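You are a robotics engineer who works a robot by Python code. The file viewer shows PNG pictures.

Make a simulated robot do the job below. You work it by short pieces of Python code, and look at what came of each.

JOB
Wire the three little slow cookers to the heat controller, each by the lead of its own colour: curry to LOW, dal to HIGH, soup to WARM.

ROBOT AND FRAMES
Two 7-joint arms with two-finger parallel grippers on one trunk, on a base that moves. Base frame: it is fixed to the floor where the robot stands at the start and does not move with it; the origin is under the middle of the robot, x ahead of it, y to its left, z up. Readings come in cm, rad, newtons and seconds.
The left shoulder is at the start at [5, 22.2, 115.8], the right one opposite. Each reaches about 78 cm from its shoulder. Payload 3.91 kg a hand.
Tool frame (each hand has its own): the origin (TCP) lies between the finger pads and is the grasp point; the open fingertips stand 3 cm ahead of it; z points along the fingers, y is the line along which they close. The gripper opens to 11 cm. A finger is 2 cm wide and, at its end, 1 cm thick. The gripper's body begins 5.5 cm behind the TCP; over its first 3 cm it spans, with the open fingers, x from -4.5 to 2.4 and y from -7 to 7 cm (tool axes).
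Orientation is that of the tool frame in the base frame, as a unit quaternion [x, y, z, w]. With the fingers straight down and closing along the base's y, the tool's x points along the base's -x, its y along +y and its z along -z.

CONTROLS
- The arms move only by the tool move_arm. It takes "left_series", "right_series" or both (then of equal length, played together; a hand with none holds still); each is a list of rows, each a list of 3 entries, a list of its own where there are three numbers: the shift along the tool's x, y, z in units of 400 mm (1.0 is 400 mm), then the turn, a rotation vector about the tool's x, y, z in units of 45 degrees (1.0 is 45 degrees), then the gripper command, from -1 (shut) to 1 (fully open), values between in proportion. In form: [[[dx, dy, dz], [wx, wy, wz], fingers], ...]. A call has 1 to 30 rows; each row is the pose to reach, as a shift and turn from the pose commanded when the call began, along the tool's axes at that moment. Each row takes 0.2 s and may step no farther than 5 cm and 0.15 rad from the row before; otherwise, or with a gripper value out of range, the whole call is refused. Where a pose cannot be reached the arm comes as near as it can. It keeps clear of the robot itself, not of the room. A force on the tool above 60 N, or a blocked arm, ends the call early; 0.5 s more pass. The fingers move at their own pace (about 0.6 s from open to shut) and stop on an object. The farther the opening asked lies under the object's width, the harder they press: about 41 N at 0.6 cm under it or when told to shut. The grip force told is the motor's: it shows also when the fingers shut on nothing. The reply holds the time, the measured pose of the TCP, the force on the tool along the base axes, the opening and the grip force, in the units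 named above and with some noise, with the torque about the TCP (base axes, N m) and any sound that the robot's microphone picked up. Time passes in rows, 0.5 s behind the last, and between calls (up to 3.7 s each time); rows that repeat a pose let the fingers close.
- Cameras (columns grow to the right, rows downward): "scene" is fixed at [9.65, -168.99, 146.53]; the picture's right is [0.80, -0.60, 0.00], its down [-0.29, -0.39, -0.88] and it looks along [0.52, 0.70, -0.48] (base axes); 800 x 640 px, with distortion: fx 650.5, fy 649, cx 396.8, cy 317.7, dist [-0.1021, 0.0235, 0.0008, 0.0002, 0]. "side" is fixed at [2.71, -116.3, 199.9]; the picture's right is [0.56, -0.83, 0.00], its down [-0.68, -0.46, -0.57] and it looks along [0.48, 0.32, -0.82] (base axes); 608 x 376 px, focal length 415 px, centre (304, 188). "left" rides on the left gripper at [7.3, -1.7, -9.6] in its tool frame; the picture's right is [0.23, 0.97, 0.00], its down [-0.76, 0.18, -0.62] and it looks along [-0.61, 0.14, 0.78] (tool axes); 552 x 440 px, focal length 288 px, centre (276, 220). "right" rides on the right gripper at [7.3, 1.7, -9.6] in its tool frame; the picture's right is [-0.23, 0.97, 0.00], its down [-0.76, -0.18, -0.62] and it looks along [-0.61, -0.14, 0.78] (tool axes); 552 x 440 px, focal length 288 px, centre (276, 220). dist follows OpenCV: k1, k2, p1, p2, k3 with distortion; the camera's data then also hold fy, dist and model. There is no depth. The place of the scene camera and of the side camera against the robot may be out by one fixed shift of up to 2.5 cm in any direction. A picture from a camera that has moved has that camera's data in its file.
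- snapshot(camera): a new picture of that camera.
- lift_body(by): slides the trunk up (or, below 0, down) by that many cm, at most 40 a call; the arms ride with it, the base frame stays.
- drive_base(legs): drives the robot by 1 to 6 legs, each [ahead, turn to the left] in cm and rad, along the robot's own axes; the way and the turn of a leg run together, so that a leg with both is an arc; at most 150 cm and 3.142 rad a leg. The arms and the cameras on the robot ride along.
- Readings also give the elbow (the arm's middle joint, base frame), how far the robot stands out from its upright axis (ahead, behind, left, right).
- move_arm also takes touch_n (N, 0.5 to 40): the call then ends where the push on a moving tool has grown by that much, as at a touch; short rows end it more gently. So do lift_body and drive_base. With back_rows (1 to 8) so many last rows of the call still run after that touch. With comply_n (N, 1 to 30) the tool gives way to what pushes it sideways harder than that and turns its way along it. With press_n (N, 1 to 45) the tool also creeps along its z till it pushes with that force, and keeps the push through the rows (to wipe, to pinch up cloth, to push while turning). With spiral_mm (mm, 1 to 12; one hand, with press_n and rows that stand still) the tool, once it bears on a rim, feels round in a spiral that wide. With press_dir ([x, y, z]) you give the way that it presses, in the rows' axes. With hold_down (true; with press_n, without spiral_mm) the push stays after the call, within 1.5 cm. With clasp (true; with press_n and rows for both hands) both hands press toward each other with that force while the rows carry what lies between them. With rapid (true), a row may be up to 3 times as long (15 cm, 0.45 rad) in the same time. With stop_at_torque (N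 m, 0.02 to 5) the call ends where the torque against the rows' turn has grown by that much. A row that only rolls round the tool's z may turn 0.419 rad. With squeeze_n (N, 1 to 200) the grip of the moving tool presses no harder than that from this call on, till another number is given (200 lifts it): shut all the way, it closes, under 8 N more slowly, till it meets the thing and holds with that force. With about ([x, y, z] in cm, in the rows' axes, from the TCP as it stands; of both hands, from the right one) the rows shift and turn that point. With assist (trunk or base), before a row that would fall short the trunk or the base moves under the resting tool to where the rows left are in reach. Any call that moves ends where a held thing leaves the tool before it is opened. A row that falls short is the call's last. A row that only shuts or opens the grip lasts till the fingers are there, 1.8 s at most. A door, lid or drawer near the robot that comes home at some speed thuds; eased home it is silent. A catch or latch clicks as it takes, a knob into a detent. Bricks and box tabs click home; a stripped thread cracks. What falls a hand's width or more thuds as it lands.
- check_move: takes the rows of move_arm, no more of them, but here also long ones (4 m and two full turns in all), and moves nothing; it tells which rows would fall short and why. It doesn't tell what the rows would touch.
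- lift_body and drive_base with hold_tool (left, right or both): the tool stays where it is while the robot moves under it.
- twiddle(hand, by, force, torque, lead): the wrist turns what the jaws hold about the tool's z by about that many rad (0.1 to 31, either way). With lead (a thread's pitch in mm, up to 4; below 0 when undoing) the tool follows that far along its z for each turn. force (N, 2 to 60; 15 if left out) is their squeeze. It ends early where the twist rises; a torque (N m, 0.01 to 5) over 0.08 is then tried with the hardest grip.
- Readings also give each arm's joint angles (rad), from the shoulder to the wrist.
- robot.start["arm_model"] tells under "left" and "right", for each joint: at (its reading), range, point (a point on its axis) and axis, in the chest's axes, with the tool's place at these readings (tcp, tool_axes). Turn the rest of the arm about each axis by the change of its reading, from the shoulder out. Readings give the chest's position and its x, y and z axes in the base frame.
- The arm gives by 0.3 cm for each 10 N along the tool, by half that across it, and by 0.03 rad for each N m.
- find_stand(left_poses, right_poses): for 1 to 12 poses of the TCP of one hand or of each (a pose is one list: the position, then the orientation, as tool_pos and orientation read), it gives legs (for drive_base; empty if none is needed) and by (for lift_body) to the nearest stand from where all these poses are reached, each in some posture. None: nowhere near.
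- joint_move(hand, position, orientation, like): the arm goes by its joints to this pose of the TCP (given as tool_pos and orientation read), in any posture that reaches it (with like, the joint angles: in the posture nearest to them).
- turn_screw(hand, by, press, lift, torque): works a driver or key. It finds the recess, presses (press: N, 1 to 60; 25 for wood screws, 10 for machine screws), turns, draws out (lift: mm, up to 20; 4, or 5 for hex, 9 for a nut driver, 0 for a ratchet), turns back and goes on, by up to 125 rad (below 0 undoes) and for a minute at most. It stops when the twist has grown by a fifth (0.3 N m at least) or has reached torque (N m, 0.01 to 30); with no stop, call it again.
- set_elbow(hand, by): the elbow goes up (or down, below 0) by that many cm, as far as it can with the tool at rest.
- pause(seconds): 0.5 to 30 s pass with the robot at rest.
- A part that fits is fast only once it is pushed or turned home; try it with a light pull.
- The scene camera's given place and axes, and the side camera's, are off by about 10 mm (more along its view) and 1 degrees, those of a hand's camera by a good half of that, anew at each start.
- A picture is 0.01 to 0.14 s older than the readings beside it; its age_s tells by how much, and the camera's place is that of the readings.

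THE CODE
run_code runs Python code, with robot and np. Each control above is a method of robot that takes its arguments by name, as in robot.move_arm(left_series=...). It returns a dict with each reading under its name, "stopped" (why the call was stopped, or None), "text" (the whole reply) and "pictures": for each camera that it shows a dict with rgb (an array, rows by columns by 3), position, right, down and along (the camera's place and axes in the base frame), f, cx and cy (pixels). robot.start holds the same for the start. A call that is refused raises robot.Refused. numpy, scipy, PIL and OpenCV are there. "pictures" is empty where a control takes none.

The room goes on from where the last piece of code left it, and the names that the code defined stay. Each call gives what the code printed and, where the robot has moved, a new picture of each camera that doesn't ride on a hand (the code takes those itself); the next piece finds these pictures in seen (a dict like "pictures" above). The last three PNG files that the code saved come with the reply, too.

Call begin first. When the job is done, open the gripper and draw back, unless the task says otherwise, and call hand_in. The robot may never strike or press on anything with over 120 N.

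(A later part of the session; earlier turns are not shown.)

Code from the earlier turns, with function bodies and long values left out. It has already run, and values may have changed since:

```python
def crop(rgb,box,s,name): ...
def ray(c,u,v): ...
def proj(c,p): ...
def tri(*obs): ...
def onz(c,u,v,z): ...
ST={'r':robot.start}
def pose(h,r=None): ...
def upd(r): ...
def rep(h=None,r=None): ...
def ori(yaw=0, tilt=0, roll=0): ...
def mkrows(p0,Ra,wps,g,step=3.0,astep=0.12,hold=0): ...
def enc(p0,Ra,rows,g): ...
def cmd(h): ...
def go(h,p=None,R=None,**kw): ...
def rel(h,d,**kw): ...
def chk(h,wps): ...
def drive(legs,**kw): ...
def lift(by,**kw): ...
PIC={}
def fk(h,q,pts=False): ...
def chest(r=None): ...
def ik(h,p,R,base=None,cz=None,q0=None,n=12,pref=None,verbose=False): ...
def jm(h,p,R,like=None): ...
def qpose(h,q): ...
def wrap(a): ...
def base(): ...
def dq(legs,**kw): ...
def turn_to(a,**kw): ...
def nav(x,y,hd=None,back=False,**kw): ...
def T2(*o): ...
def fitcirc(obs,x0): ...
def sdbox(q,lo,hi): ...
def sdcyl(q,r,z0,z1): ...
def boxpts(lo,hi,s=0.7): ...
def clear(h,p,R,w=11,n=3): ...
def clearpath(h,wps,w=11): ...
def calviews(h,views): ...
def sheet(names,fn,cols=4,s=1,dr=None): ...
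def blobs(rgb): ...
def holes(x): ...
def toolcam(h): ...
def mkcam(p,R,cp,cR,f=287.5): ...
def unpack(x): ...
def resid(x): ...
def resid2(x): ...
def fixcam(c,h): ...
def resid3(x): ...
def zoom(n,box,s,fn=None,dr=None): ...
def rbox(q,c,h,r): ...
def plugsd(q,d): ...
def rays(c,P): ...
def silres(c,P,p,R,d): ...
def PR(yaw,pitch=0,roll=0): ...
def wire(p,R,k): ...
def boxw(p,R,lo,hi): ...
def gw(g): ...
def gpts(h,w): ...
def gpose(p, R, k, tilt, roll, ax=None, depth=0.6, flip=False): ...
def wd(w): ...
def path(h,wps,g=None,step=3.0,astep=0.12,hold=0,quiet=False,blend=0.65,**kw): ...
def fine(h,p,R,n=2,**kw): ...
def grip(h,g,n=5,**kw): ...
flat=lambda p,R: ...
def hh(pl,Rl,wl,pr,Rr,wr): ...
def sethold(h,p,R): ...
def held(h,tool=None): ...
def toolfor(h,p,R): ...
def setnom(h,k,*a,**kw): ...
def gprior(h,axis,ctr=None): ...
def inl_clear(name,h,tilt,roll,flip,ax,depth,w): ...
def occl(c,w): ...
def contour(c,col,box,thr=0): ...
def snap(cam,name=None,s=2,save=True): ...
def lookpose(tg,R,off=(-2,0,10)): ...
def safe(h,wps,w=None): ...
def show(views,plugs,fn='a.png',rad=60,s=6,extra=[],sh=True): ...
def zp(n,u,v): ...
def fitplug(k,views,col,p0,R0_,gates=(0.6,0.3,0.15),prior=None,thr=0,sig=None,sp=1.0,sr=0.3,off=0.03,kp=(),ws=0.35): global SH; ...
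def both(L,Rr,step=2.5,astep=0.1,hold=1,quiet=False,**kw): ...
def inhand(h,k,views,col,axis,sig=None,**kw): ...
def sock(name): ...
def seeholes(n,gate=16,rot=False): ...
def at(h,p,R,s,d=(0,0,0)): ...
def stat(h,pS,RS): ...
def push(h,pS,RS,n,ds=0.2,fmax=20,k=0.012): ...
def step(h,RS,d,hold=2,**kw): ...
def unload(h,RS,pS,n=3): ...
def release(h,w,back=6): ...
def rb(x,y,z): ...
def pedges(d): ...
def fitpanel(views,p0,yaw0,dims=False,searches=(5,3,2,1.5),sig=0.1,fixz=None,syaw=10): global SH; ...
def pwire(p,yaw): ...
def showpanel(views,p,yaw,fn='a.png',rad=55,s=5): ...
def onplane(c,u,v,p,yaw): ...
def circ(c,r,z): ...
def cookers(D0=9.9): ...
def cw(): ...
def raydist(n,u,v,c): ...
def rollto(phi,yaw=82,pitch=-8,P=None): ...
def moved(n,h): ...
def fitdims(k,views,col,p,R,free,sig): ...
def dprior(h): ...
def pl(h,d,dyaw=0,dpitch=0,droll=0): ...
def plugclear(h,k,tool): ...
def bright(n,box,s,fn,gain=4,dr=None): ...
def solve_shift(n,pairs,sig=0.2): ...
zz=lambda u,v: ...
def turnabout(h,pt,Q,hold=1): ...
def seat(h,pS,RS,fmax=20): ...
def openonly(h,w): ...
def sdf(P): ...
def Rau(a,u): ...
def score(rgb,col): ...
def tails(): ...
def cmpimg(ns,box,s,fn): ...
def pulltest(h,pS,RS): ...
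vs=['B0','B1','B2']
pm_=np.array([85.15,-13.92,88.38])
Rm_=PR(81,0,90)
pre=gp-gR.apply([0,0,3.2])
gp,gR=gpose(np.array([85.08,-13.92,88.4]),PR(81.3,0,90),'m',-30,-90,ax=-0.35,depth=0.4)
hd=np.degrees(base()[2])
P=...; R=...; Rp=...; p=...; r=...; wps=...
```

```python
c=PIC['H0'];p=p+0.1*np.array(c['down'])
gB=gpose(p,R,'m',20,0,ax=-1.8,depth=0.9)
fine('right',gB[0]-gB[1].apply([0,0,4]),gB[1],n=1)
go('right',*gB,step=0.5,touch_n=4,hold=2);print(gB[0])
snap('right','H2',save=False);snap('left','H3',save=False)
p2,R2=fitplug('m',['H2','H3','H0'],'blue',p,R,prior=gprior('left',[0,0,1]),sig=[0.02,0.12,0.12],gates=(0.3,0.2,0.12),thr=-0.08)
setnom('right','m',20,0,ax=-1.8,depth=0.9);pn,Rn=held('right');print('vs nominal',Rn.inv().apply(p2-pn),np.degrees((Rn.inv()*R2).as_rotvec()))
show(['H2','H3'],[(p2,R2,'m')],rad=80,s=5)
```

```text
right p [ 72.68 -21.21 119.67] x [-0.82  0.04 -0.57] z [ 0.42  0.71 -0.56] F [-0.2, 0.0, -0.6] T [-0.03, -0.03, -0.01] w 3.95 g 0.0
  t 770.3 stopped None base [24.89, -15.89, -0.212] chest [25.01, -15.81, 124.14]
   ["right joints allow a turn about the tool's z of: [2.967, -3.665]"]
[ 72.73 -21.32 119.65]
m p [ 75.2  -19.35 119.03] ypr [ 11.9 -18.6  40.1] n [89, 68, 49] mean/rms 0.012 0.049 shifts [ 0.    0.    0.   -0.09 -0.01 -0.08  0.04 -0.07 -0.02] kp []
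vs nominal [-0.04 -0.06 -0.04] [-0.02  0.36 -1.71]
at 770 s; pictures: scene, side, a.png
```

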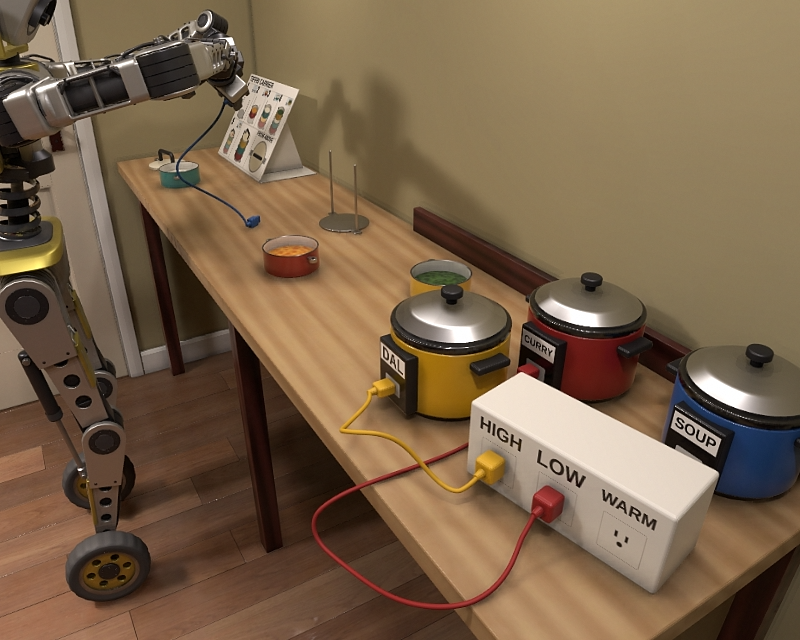

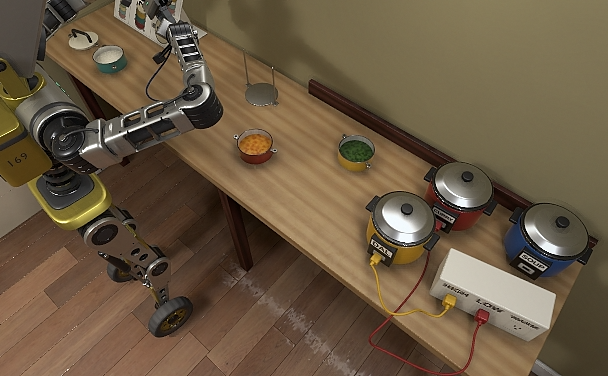

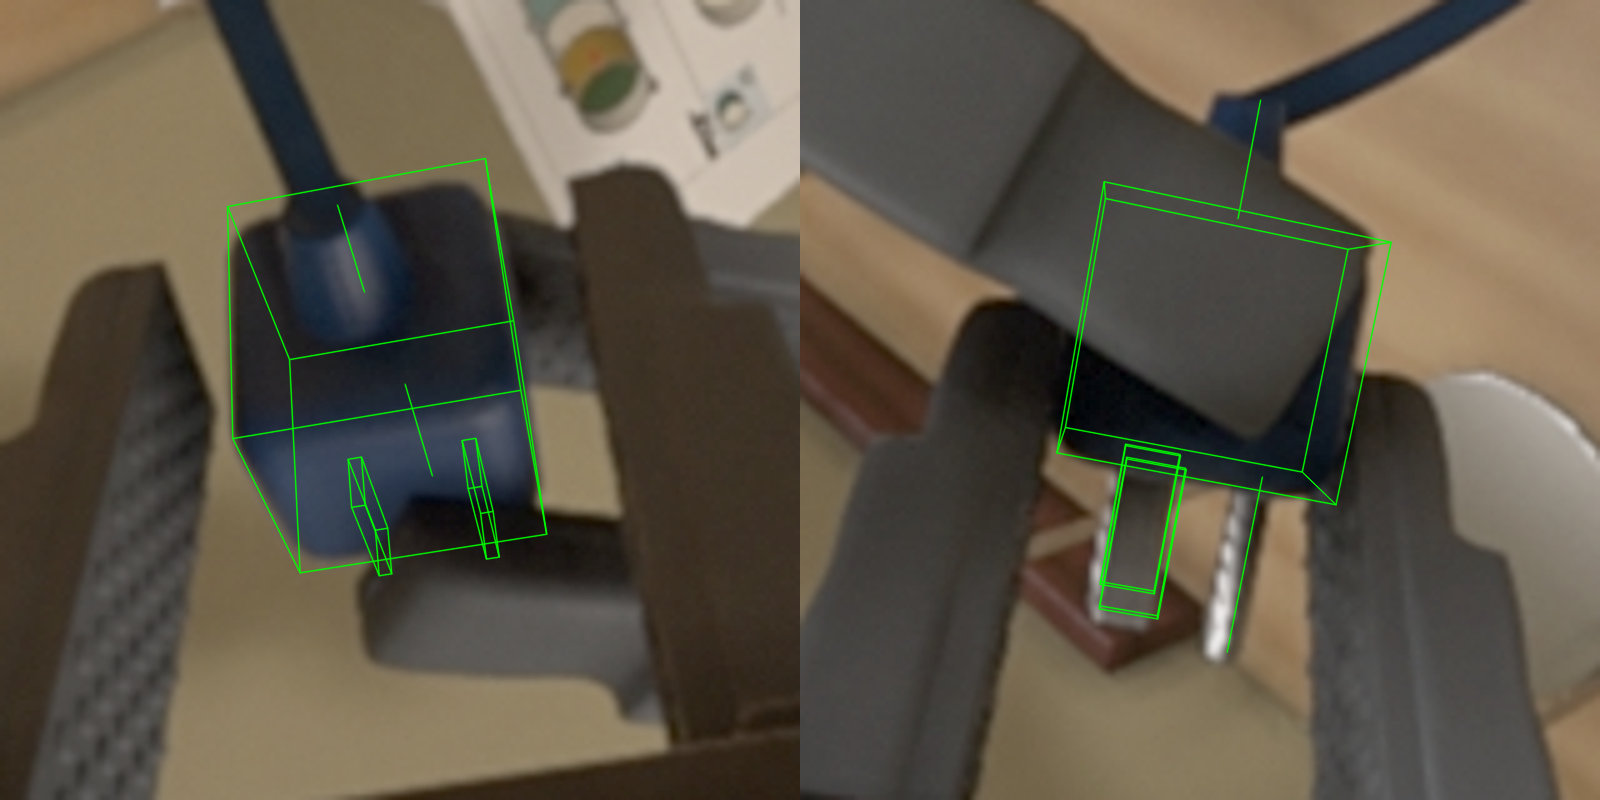

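```python
grip('right',-1,n=6);rep('left')
if 2.55<ST['r']['right_width']<2.8:
    openonly('left',4.2)
    pn,Rn=held('right');sethold('right',pn+Rn.apply([-0.02,0.01,-0.1]),Rn)
    pl_,Rl_=cmd('left');go('left',pl_-Rl_.apply([0,0,5]),Rl_,step=0.6,touch_n=5,hold=2)
    snap('left','H6b',save=False);snap('right','H7b',save=False)
    show(['H7b','H6b'],[(*held('right'),'m')],rad=70,s=6,sh=False)
    cmpimg(['H7','H7b'],(230,140,330,240),7,'b.png')
```

```text
right p [ 72.7  -21.23 119.65] x [-0.82  0.04 -0.57] z [ 0.42  0.71 -0.56] F [0.3, -1.3, -0.4] T [0.03, 0.0, 0.02] w 2.67 g 40.3
  t 772.2 stopped None base [24.89, -15.89, -0.212] chest [25.01, -15.8, 124.14]
   ["right joints allow a turn about the tool's z of: [2.967, -3.665]"]
left p [ 75.18 -17.58 120.69] x [-0.99  0.16  0.01] z [-0.12 -0.71 -0.69] F [-1.4, 1.5, -0.1] T [-0.02, 0.0, -0.05] w 2.88 g 41.0
  t 772.2 stopped None base [24.89, -15.89, -0.212] chest [25.01, -15.8, 124.14]
   ["right joints allow a turn about the tool's z of: [2.967, -3.665]"]
left p [ 75.85 -14.08 124.2 ] x [-0.99  0.16  0.01] z [-0.12 -0.71 -0.69] F [-1.2, -0.8, 0.1] T [0.0, -0.02, -0.01] w 4.17 g 0.0
  t 775.8 stopped None base [24.89, -15.89, -0.212] chest [25.05, -15.84, 124.32]
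   ["left joints allow a turn about the tool's z of: [3.84, -2.269]"]
at 776 s; pictures: scene, side, a.png, b.png
```

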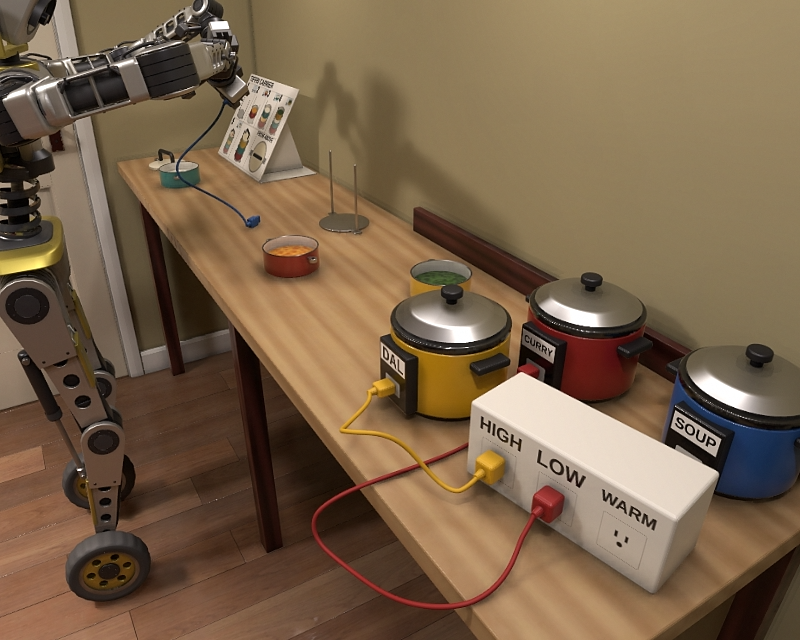

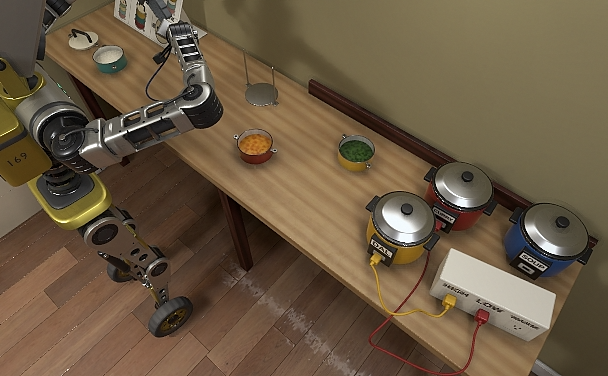

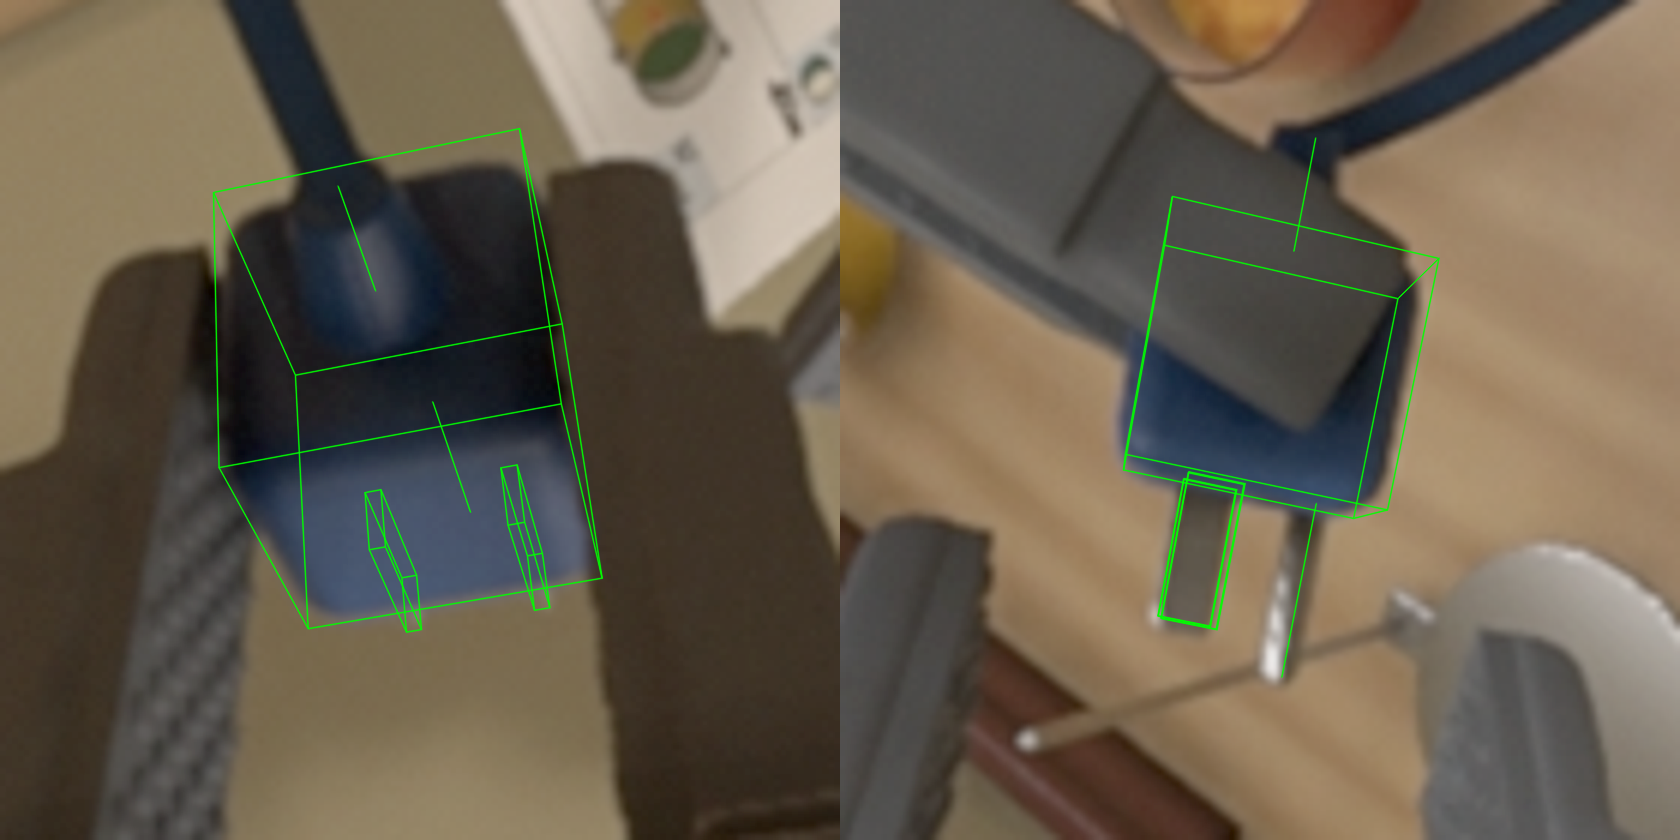

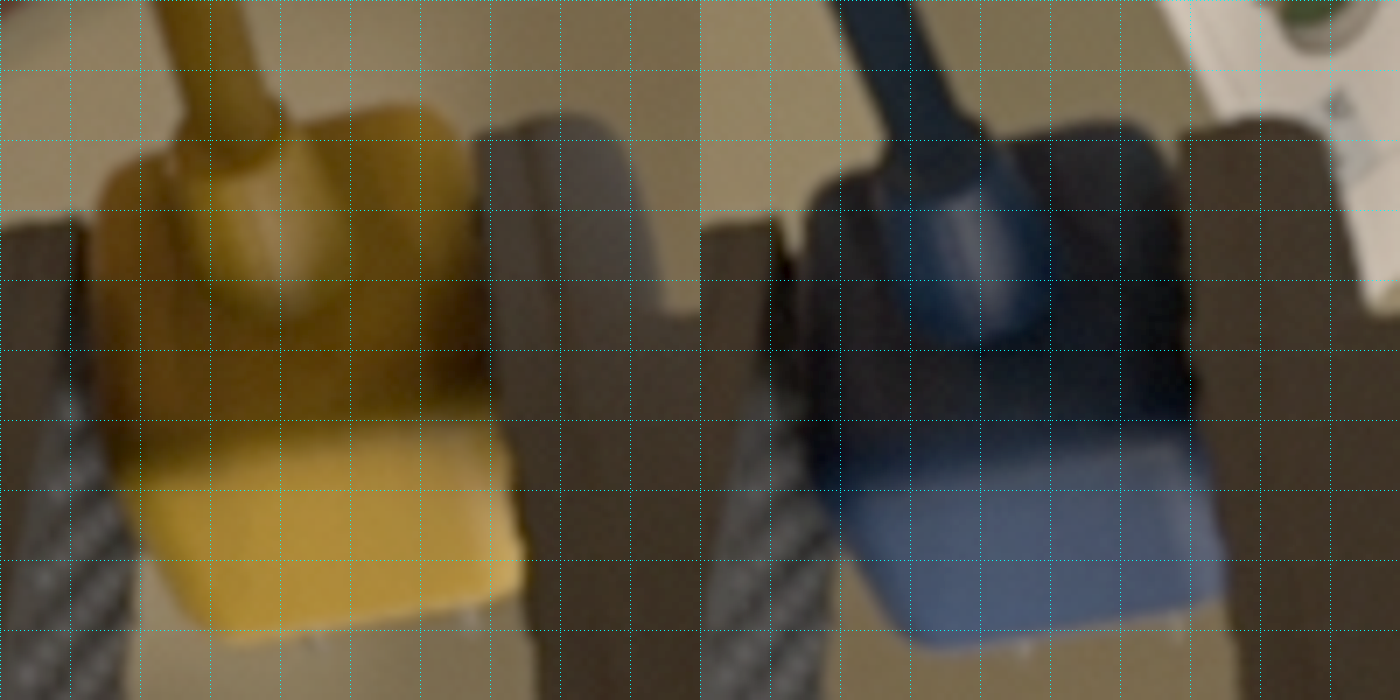

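```python
pn,Rn=held('right');sethold('right',pn+Rn.apply([0.05,0,0.05]),Rn)
pl_,Rl_=cmd('left');wps=[(pl_-Rl_.apply([0,0,5]),Rl_),(rb(42,28,120),ori(hd-10,10,0)),(rb(38,30,112),ori(hd+30,0,0))]
print(safe('left',wps));r=chk('left',wps)
if 'every row' in r['text']: path('left',wps,step=2,hold=1,quiet=True)
wps=[toolfor('right',rb(54,4,128),PR(hd+15,-25,20)),toolfor('right',rb(56,3,138),PR(hd,-35,15))];print(safe('right',wps));r=chk('right',wps)
if 'every row' in r['text']: path('right',wps,step=0.7,astep=0.03,hold=8)
robot.pause(seconds=2)
a=snap('scene','sc',s=1,save=False);b=snap('side','sd',s=2,save=False);snap('left','S1')
```

```text
((22.0, 'fing', 'table'), (5.29, 'fing', 'fing'))
every row is in reach
((23.56, 'fing', 'rod1'), (18.56, 'body', 'fing'))
every row is in reach
right p [ 76.92 -24.46 137.95] x [-0.55  0.21 -0.81] z [ 0.83  0.06 -0.55] F [-0.3, -0.5, -0.3] T [-0.01, -0.02, 0.02] w 2.68 g 41.1
  t 788.3 stopped None base [24.89, -15.89, -0.212] chest [25.09, -15.85, 124.38]
   ["right joints allow a turn about the tool's z of: [1.571, -4.363]"]
at 790 s; pictures: scene, side, S1.png
```

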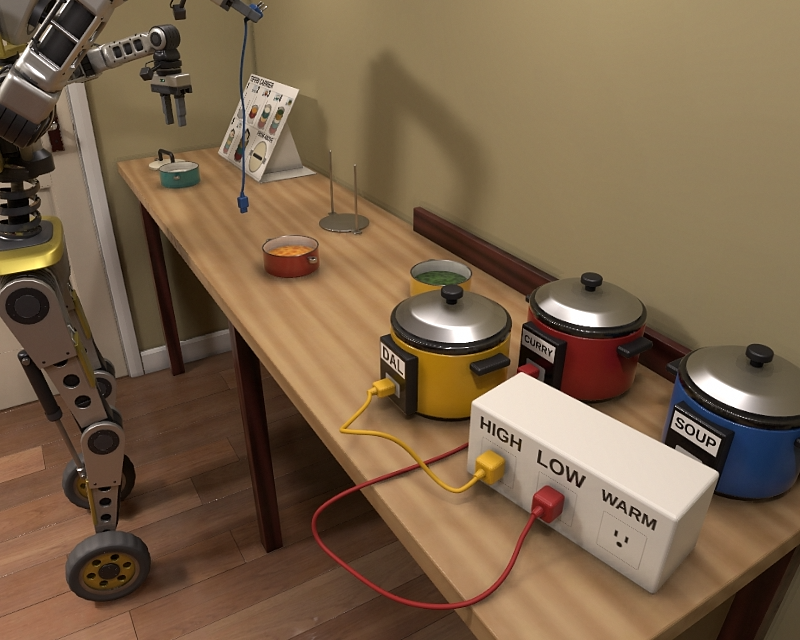

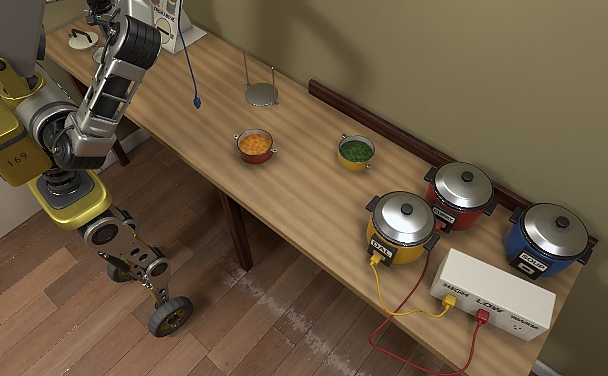

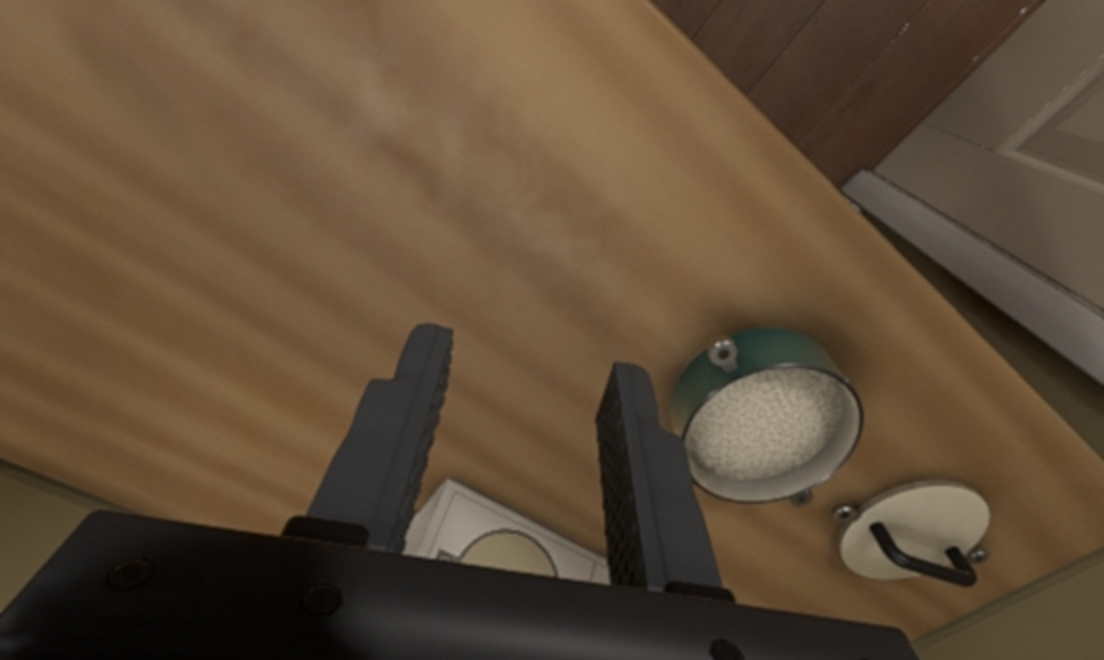

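```python
tg,e=tri((PIC['sc'],243,203),(PIC['sd'],197,102));print(tg,e)
go('right',cmd('right')[0]+[0,0,3],step=0.4,hold=8,quiet=True);tg=tg+[0,0,3]
wps=[(tg+[0,28,11],ori(77,0,0)),(tg+[2,21,9],ori(77,-40,0)),(tg+[3,14,5],ori(77,-70,0))]
print(wps[-1][0],safe('left',wps));r=chk('left',wps)
if 'every row' in r['text']:
    path('left',wps,g=wd(5),step=2,hold=3);print(ST['r']['left_elbow'],ST['r']['left_joint angles']);snap('left','S4')
```

```text
[ 72.69 -22.05  94.3 ] [1.26 1.26]
[ 75.69  -8.05 102.3 ] ((13.02, 'body', 'table'), (20.84, 'wrist', 'cam'))
every row is in reach
left p [ 75.6   -8.19 102.14] x [-0.08 -0.34  0.94] z [-0.21 -0.91 -0.35] F [0.2, -0.2, -0.7] T [-0.01, -0.01, 0.01] w 5.0 g 0.1
  t 798.5 stopped None base [24.89, -15.89, -0.212] chest [25.08, -15.81, 124.17]
   ["left joints allow a turn about the tool's z of: [4.712, -1.571]"]
[55.12, 23.39, 113.4] [0.934, 0.918, -1.105, 1.37, 2.461, -1.183, 1.567]
at 798 s; pictures: scene, side, S4.png
```

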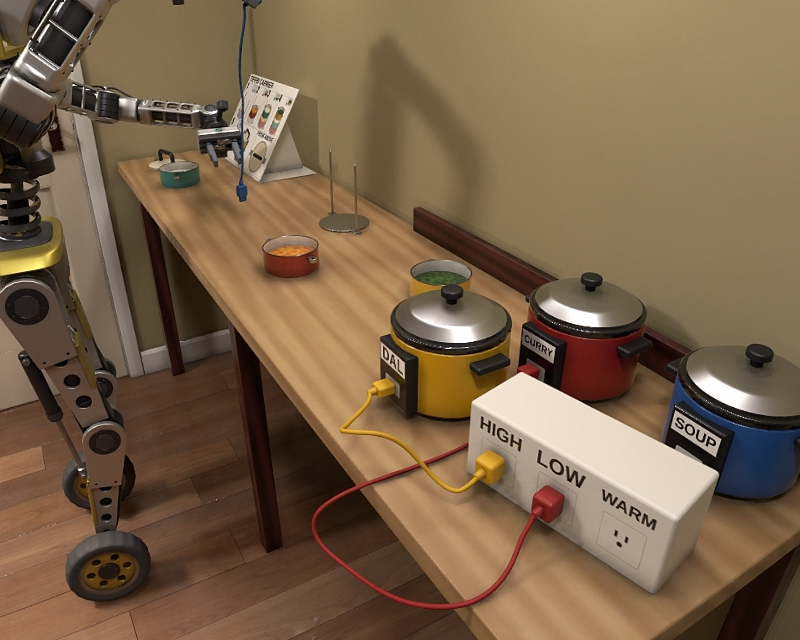

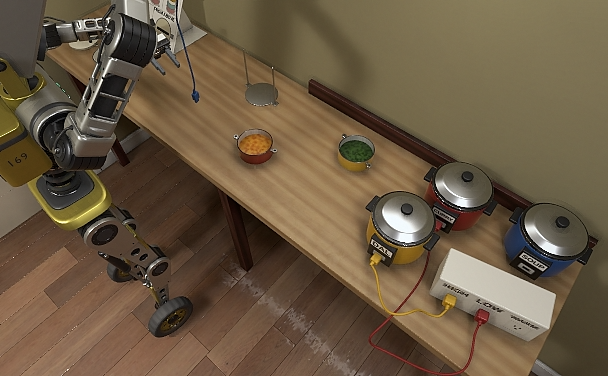

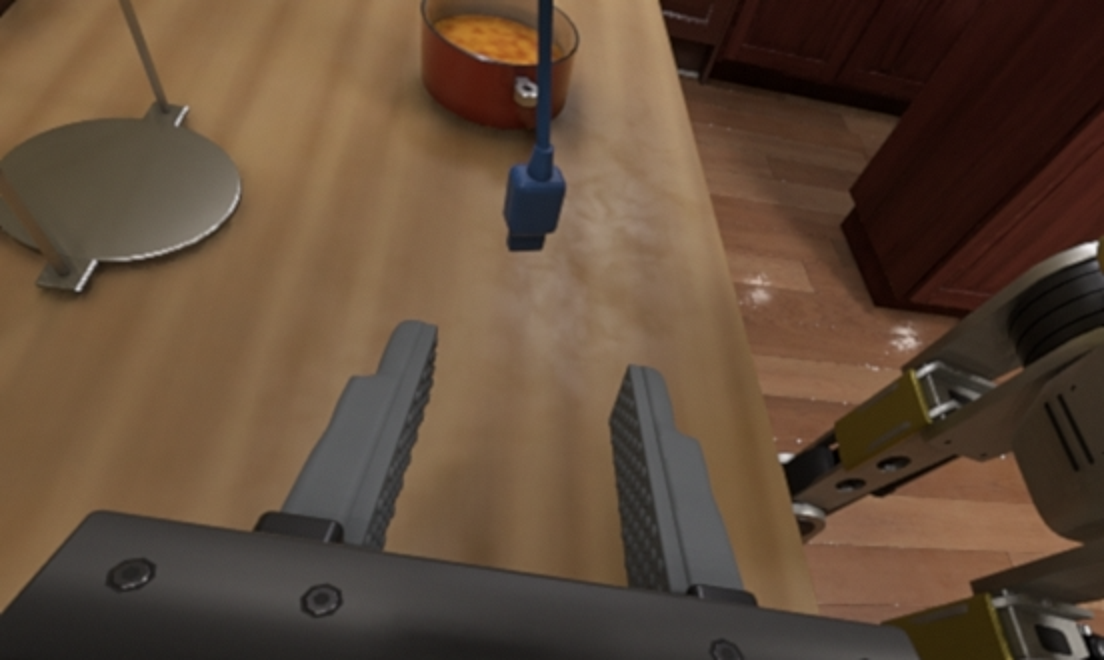

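```python
w=(cmd('right')[0]+[0,0,3],cmd('right')[1]);r=chk('right',[w])
if 'every row' in r['text']: go('right',*w,step=0.4,hold=8,quiet=True);tg=tg+[0,0,3]
go('left',tg+[3,13,5],ori(77,-70,0),hold=3,quiet=True);snap('left','S4')
wps=[(tg+[-3,11.5,5],ori(100,-65,0))];r=chk('left',wps)
if 'every row' in r['text']:
    path('left',wps,step=1.5,astep=0.05,hold=3,quiet=True);print(ST['r']['left_elbow'],ST['r']['left_joint angles']);snap('left','S5')
```

```text
every row is in reach
every row is in reach
[50.07, 29.64, 117.82] [0.948, 1.227, -1.236, 2.047, 2.1, -0.471, 2.199]
at 805 s; pictures: scene, side, S4.png, S5.png
```

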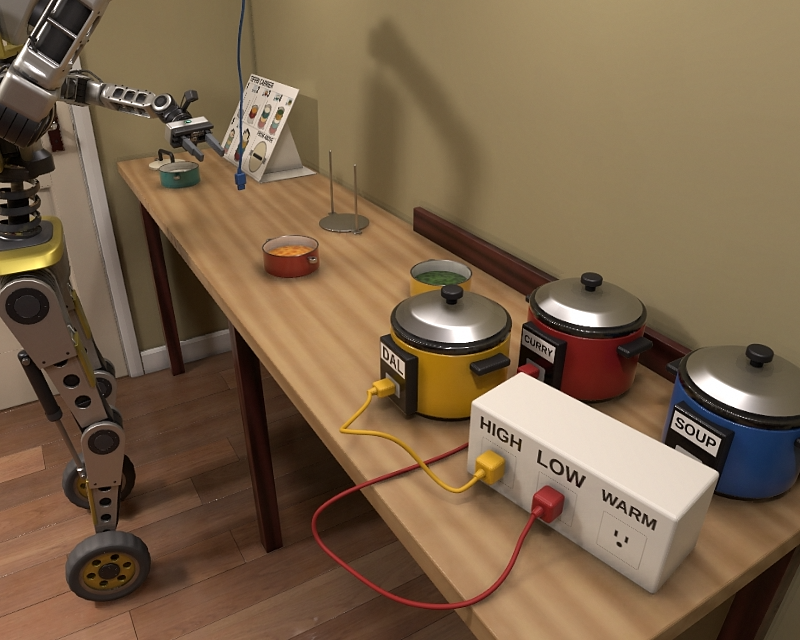

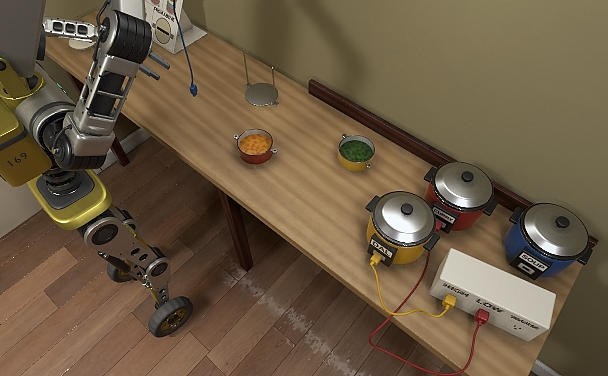

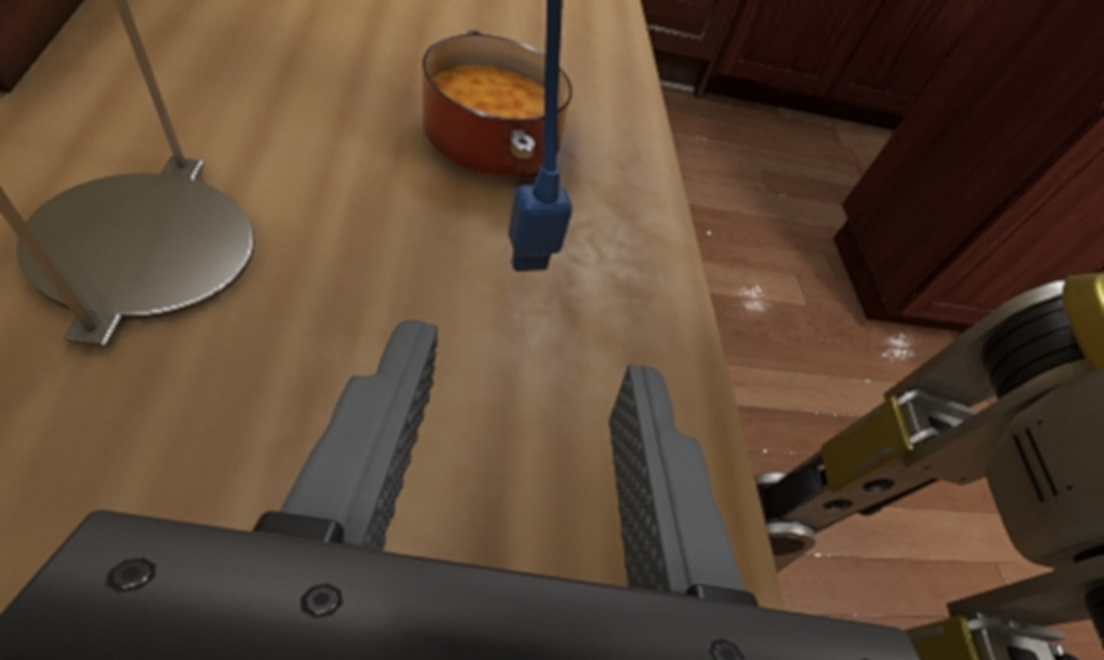

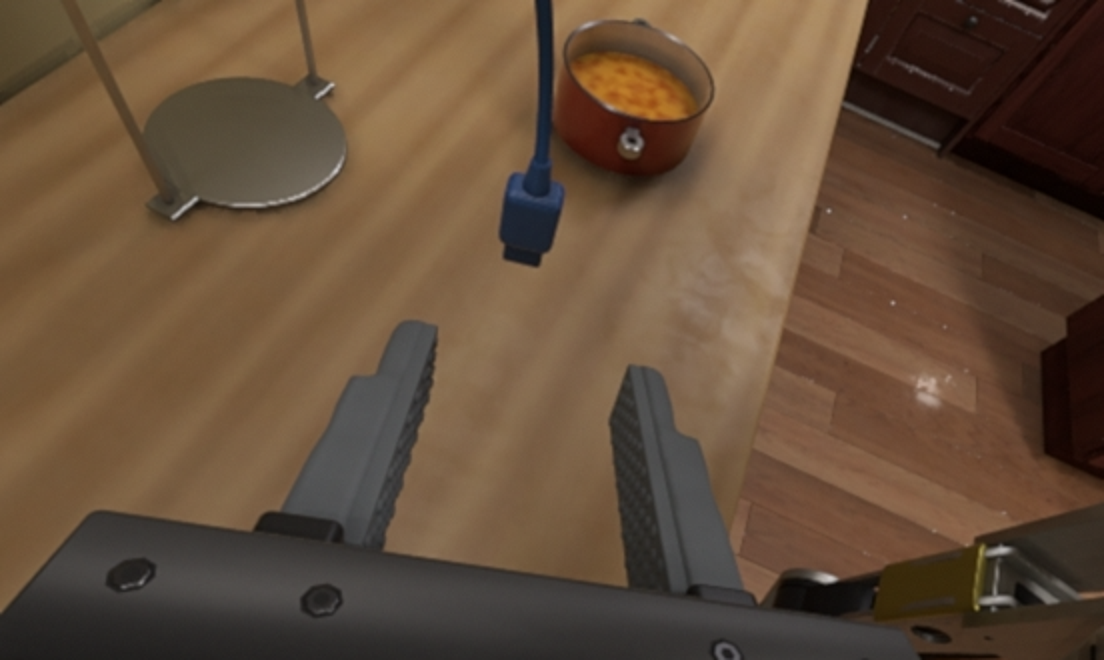

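```python
print('cabinet',onz(PIC['S4'],868/2,318/2,0),onz(PIC['S4'],835/2,240/2,0),onz(PIC['S4'],965/2,328/2,0),onz(PIC['S5'],1043/2,450/2,0),onz(PIC['S5'],1043/2,352/2,0),onz(PIC['S5'],940/2,152/2,0))
tail,e1=T2(('S4',550,171),('S5',541,162));tip,e2=T2(('S4',531,264),('S5',523,259));print(tail,e1,tip,e2,np.linalg.norm(tip-tail))
for thr in (0,-0.06,-0.12):
    Rs=Rau([0,0,-1],[np.cos(np.radians(102)),np.sin(np.radians(102)),0]);ps=tail+[0,0,-3.85]
    ps,Rs=fitplug('s',['S4','S5'],'blue',ps,Rs,gates=(0.4,0.25,0.12),thr=thr,kp=[('S4',np.array([-3.8,0,0]),np.array([550,171])/2),('S5',np.array([-3.8,0,0]),np.array([541,162])/2)]);print(Rs.as_matrix().T.round(2).ravel())
    if thr==-0.06: keep=(ps,Rs);show(['S4','S5'],[(ps,Rs,'s')],rad=45,s=8)
ps,Rs=keep
pm_,Rm_=held('right');print('tail to tail',np.linalg.norm(pm_+Rm_.apply([-3.85,0,0])-tail))
```

```text
cabinet [ -69.11 -112.98    0.  ] [ -73.02 -149.99    0.  ] [-107.42 -110.04    0.  ] [ -67.81 -112.87   -0.  ] [ -73.02 -150.34    0.  ] [ -42.14 -233.53    0.  ]
[ 72.5  -23.51 102.54] [0.03 0.03] [ 72.42 -23.38  97.56] [0.03 0.03] 4.982868417089536
s p [ 72.43 -23.76  98.6 ] ypr [-145.3   89.   118.1] n [118, 124] mean/rms 0.024 0.045 shifts [-0.06 -0.   -0.    0.05 -0.    0.  ] kp [ 0.1 -0.8 -0.1  0.2]
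[-0.01 -0.01 -1.   -0.99 -0.11  0.01 -0.11  0.99 -0.01]
s p [ 72.45 -23.53  98.79] ypr [-135.3   89.1  128.6] n [118, 127] mean/rms 0.036 0.044 shifts [-0.01  0.01 -0.02  0.01 -0.01  0.02] kp [ 0.4 -0.9 -0.  -0.2]
[-0.01 -0.01 -1.   -0.99 -0.11  0.01 -0.11  0.99 -0.01]
s p [ 72.48 -23.25  99.02] ypr [-116.9   88.7  146.3] n [118, 128] mean/rms 0.043 0.046 shifts [ 0.05  0.02 -0.03 -0.05 -0.02  0.03] kp [ 0.7 -0.9 -0.2 -0.4]
[-0.01 -0.02 -1.   -0.99 -0.12  0.01 -0.12  0.99 -0.02]
tail to tail 39.51579915708139
at 805 s; pictures: a.png
```

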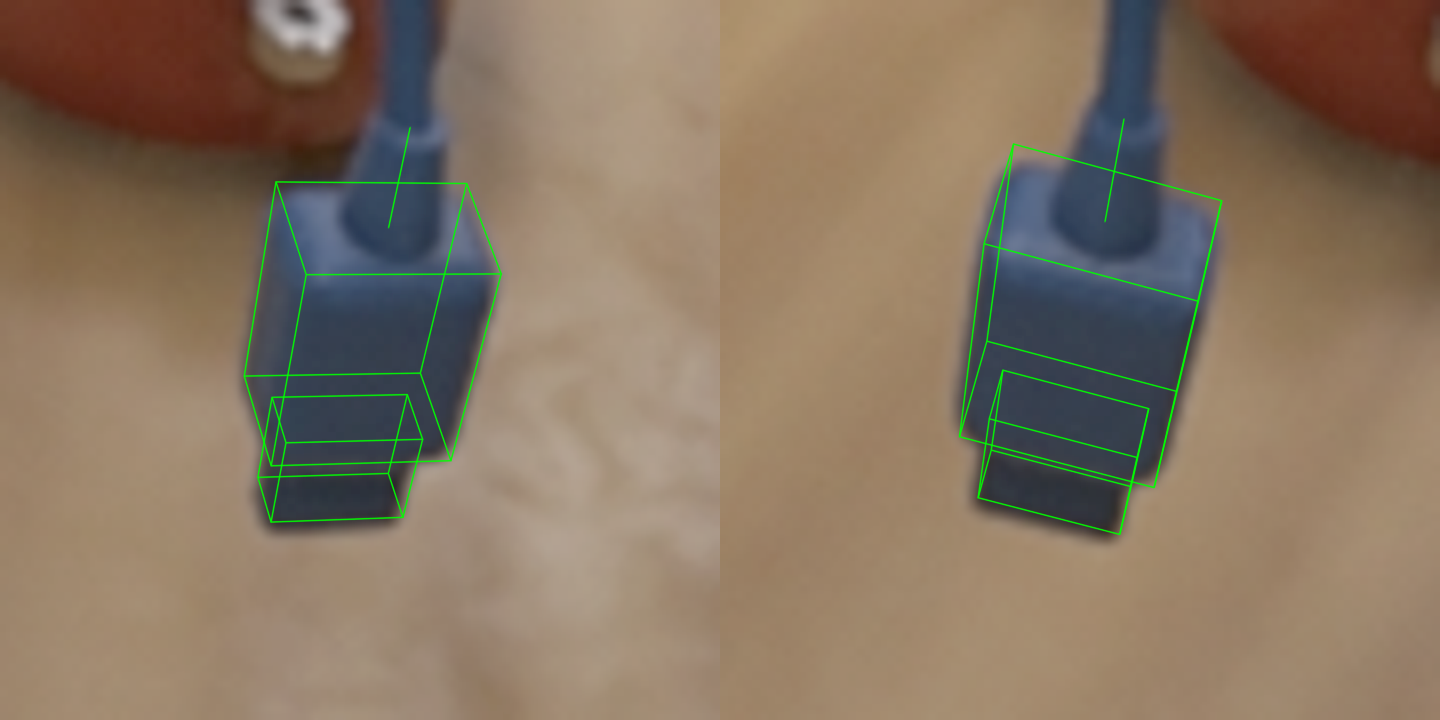

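```python
ps=np.array([72.45,-23.52,98.72]);Rs=Rau([-0.01,-0.005,-1],[-0.11,0.99,0])
GS=dict(ax=-1.72,depth=0.42);TS=13.5
print(inl_clear('soup','left',TS,0,False,GS['ax'],GS['depth'],2.3))
g=gpose(ps,Rs,'s',TS,0,**GS);wps=[(g[0]-g[1].apply([0,0,7]),g[1]),(g[0]-g[1].apply([0,0,3.2]),g[1])]
print(safe('left',wps));r=chk('left',wps+[g])
if 'every row' in r['text']:
    path('left',wps[:1],g=wd(3.6),step=1.2,astep=0.04,quiet=True);print(ST['r']['left_elbow'])
    if ST['r']['left_elbow'][2]>94:
        path('left',wps[1:],step=1,hold=3);print(ST['r']['left_elbow'],ST['r']['left_joint angles'])
        snap('left','S6',save=False)
        ps2,Rs2=fitplug('s',['S6','S4','S5'],'blue',ps,Rs,gates=(0.4,0.25,0.12),sig=[0.02,0.12,0.12],thr=-0.06);print(Rs2.as_matrix().T.round(2).ravel())
        show(['S6'],[(ps2,Rs2,'s')],rad=80,s=5)
```

```text
((0.66, 'body', 'ctl'), (0.61, 'fing', 'soup'))
((11.68, 'body', 'table'), (27.88, 'cam', 'cam'))
every row is in reach
[51.2, 26.22, 111.77]
left p [ 71.93 -18.09 101.77] x [ 0.04 -0.23  0.97] z [ 0.11 -0.97 -0.23] F [0.5, -0.5, -0.7] T [0.0, -0.01, -0.03] w 3.58 g 0.1
  t 808.5 stopped None base [24.89, -15.89, -0.212] chest [25.01, -15.8, 124.33]
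   ["left joints allow a turn about the tool's z of: [5.061, -1.571]"]
[53.19, 23.65, 110.22] [0.763, 0.897, -1.129, 1.778, 2.342, -0.457, 1.791]
code52:31: RuntimeWarning: Mean of empty slice.
  print(k,'p',p,'ypr',R.as_euler('ZYX',degrees=True).round(1),'n',[len(s) for s in sel],'mean/rms',e.mean().round(3),e.std().round(3),'shifts',x[6:].round(2),'kp',o.fun[len(o.fun)-2*len(kp):].round(1))
numpy/_core/_methods.py:144: RuntimeWarning: invalid value encountered in scalar divide
  ret = ret.dtype.type(ret / rcount)
numpy/_core/_methods.py:222: RuntimeWarning: Degrees of freedom <= 0 for slice
  ret = _var(a, axis=axis, dtype=dtype, out=out, ddof=ddof,
numpy/_core/_methods.py:180: RuntimeWarning: invalid value encountered in divide
  arrmean = um.true_divide(arrmean, div, out=arrmean,
numpy/_core/_methods.py:214: RuntimeWarning: invalid value encountered in scalar divide
  ret = ret.dtype.type(ret / rcount)
s p [ 72.45 -23.52  98.72] ypr [-153.4   89.4  110.2] n [0, 0, 0] mean/rms nan nan shifts [0. 0. 0. 0. 0. 0. 0. 0. 0.] kp []
[-0.01 -0.   -1.   -0.99 -0.11  0.01 -0.11  0.99 -0.  ]
at 809 s; pictures: scene, side, a.png
```

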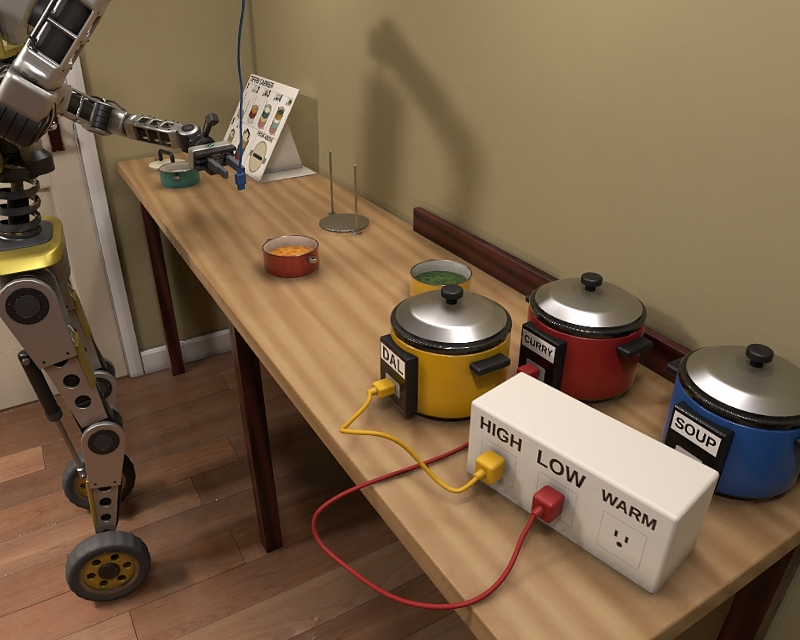

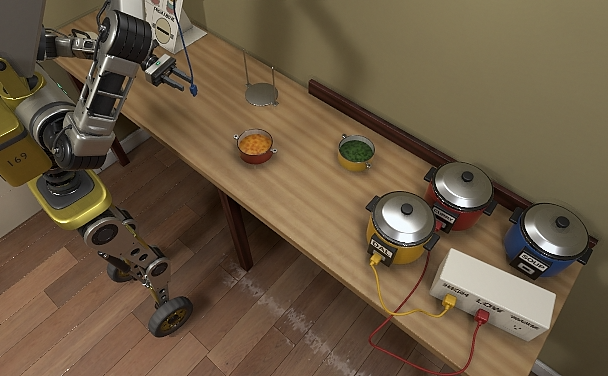

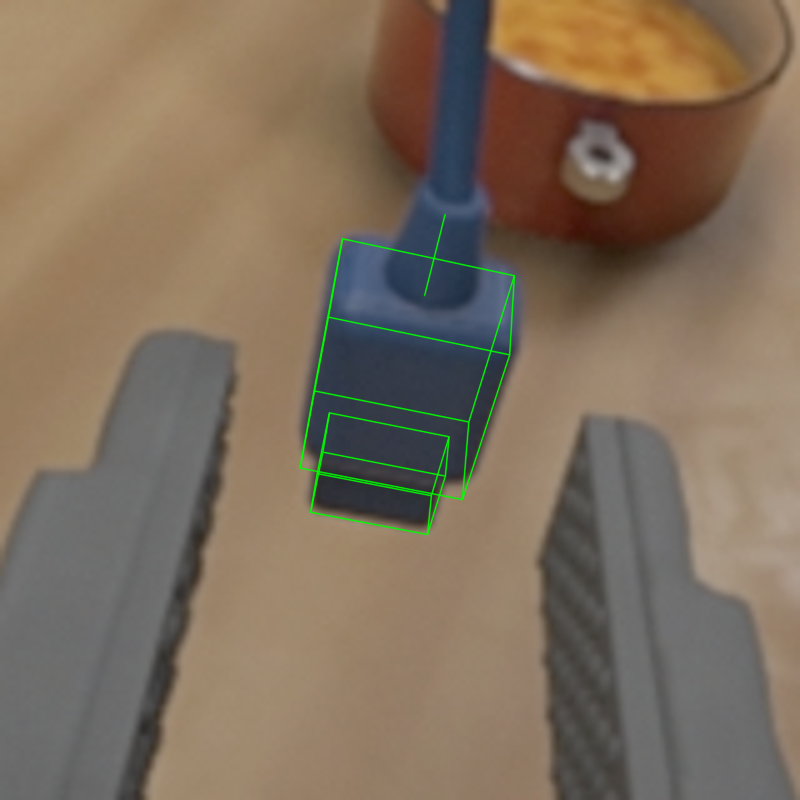

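```python
TILT=13.5;TS=np.linspace(-4,4,161)
for thr in (-0.03,-0.06,-0.09):
    p,R=fitplug('s',['S6','S4','S5'],'blue',ps,Rs,gates=(0.4,0.25,0.12),sig=[0.02,0.12,0.12],thr=thr);print(R.as_matrix().T.round(2).ravel())
    if thr==-0.06: ps2,Rs2=p,R;show(['S6','S5'],[(p,R,'s')],rad=50,s=7)
```

```text
s p [ 72.46 -23.61  98.9 ] ypr [95.6 88.8 -1.4] n [166, 121, 125] mean/rms 0.027 0.041 shifts [-0.   -0.    0.01 -0.02  0.06 -0.09  0.03  0.04 -0.09] kp []
[-0.    0.02 -1.   -0.99 -0.12 -0.   -0.12  0.99  0.02]
s p [ 72.46 -23.5   99.  ] ypr [97.2 88.8 -0. ] n [169, 123, 126] mean/rms 0.029 0.041 shifts [-0.   -0.    0.01  0.01  0.07 -0.09  0.02  0.04 -0.09] kp []
[-0.    0.02 -1.   -0.99 -0.13 -0.   -0.13  0.99  0.02]
s p [ 72.47 -23.42  99.07] ypr [88.6 88.5 -9.1] n [172, 124, 128] mean/rms 0.032 0.041 shifts [-0.   -0.    0.01  0.04  0.09 -0.09  0.01  0.05 -0.09] kp []
[ 0.    0.03 -1.   -0.99 -0.14 -0.   -0.14  0.99  0.03]
at 809 s; pictures: a.png
```

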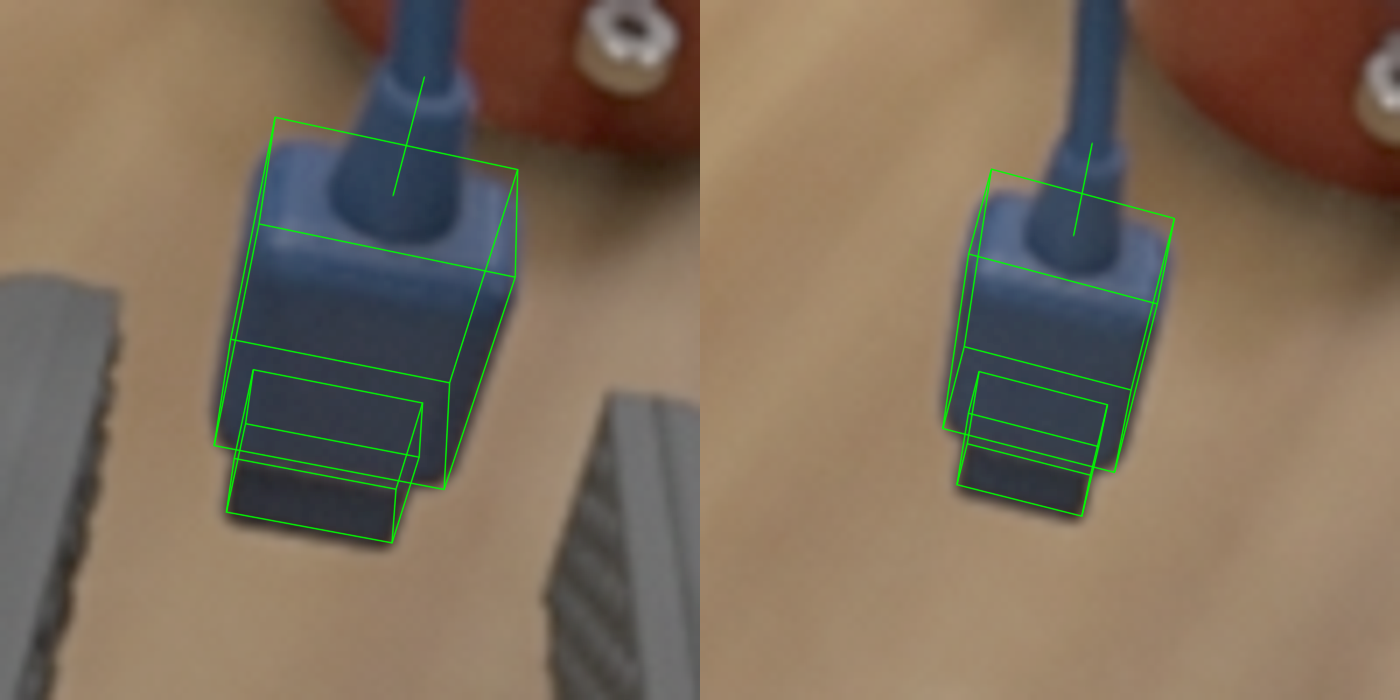

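```python
ps2=np.array([72.46,-23.55,98.85]);Rs2=Rau([-0.003,0.005,-1],[-0.12,0.99,0])
g=gpose(ps2,Rs2,'s',TILT,0,**GS)
go('left',*g,step=0.5,hold=2,quiet=True);fine('left',*g,n=1);rep('left');print(g[0])
snap('left','S7',save=False)
p,R=fitplug('s',['S7','S6','S4','S5'],'blue',ps2,Rs2,gates=(0.3,0.2,0.12),sig=[0.02,0.1,0.12,0.12],thr=-0.05);
setnom('left','s',TILT,0,**GS);pn,Rn=held('left');print('vs nominal',Rn.inv().apply(p-pn),np.degrees((Rn.inv()*R).as_rotvec()))
show(['S7'],[(p,R,'s')],rad=70,s=6)
```

```text
left p [ 72.19 -20.98 101.24] x [ 0.03 -0.24  0.97] z [ 0.12 -0.96 -0.24] F [-0.6, 0.3, 0.1] T [0.04, -0.01, 0.0] w 3.58 g 0.1
  t 811.3 stopped None base [24.89, -15.89, -0.212] chest [25.01, -15.79, 124.33]
   ["left joints allow a turn about the tool's z of: [5.061, -1.571]"]
[ 72.17 -21.07 101.19]
s p [ 72.5  -23.41  98.99] ypr [ 70.6  89.8 -26.3] n [180, 166, 119, 124] mean/rms 0.028 0.037 shifts [ 0.    0.    0.   -0.03 -0.04  0.07  0.01  0.03 -0.04 -0.02 -0.   -0.06] kp []
vs nominal [-0.1  -0.    0.03] [ 0.19  0.32 -0.05]
at 811 s; pictures: scene, side, a.png
```

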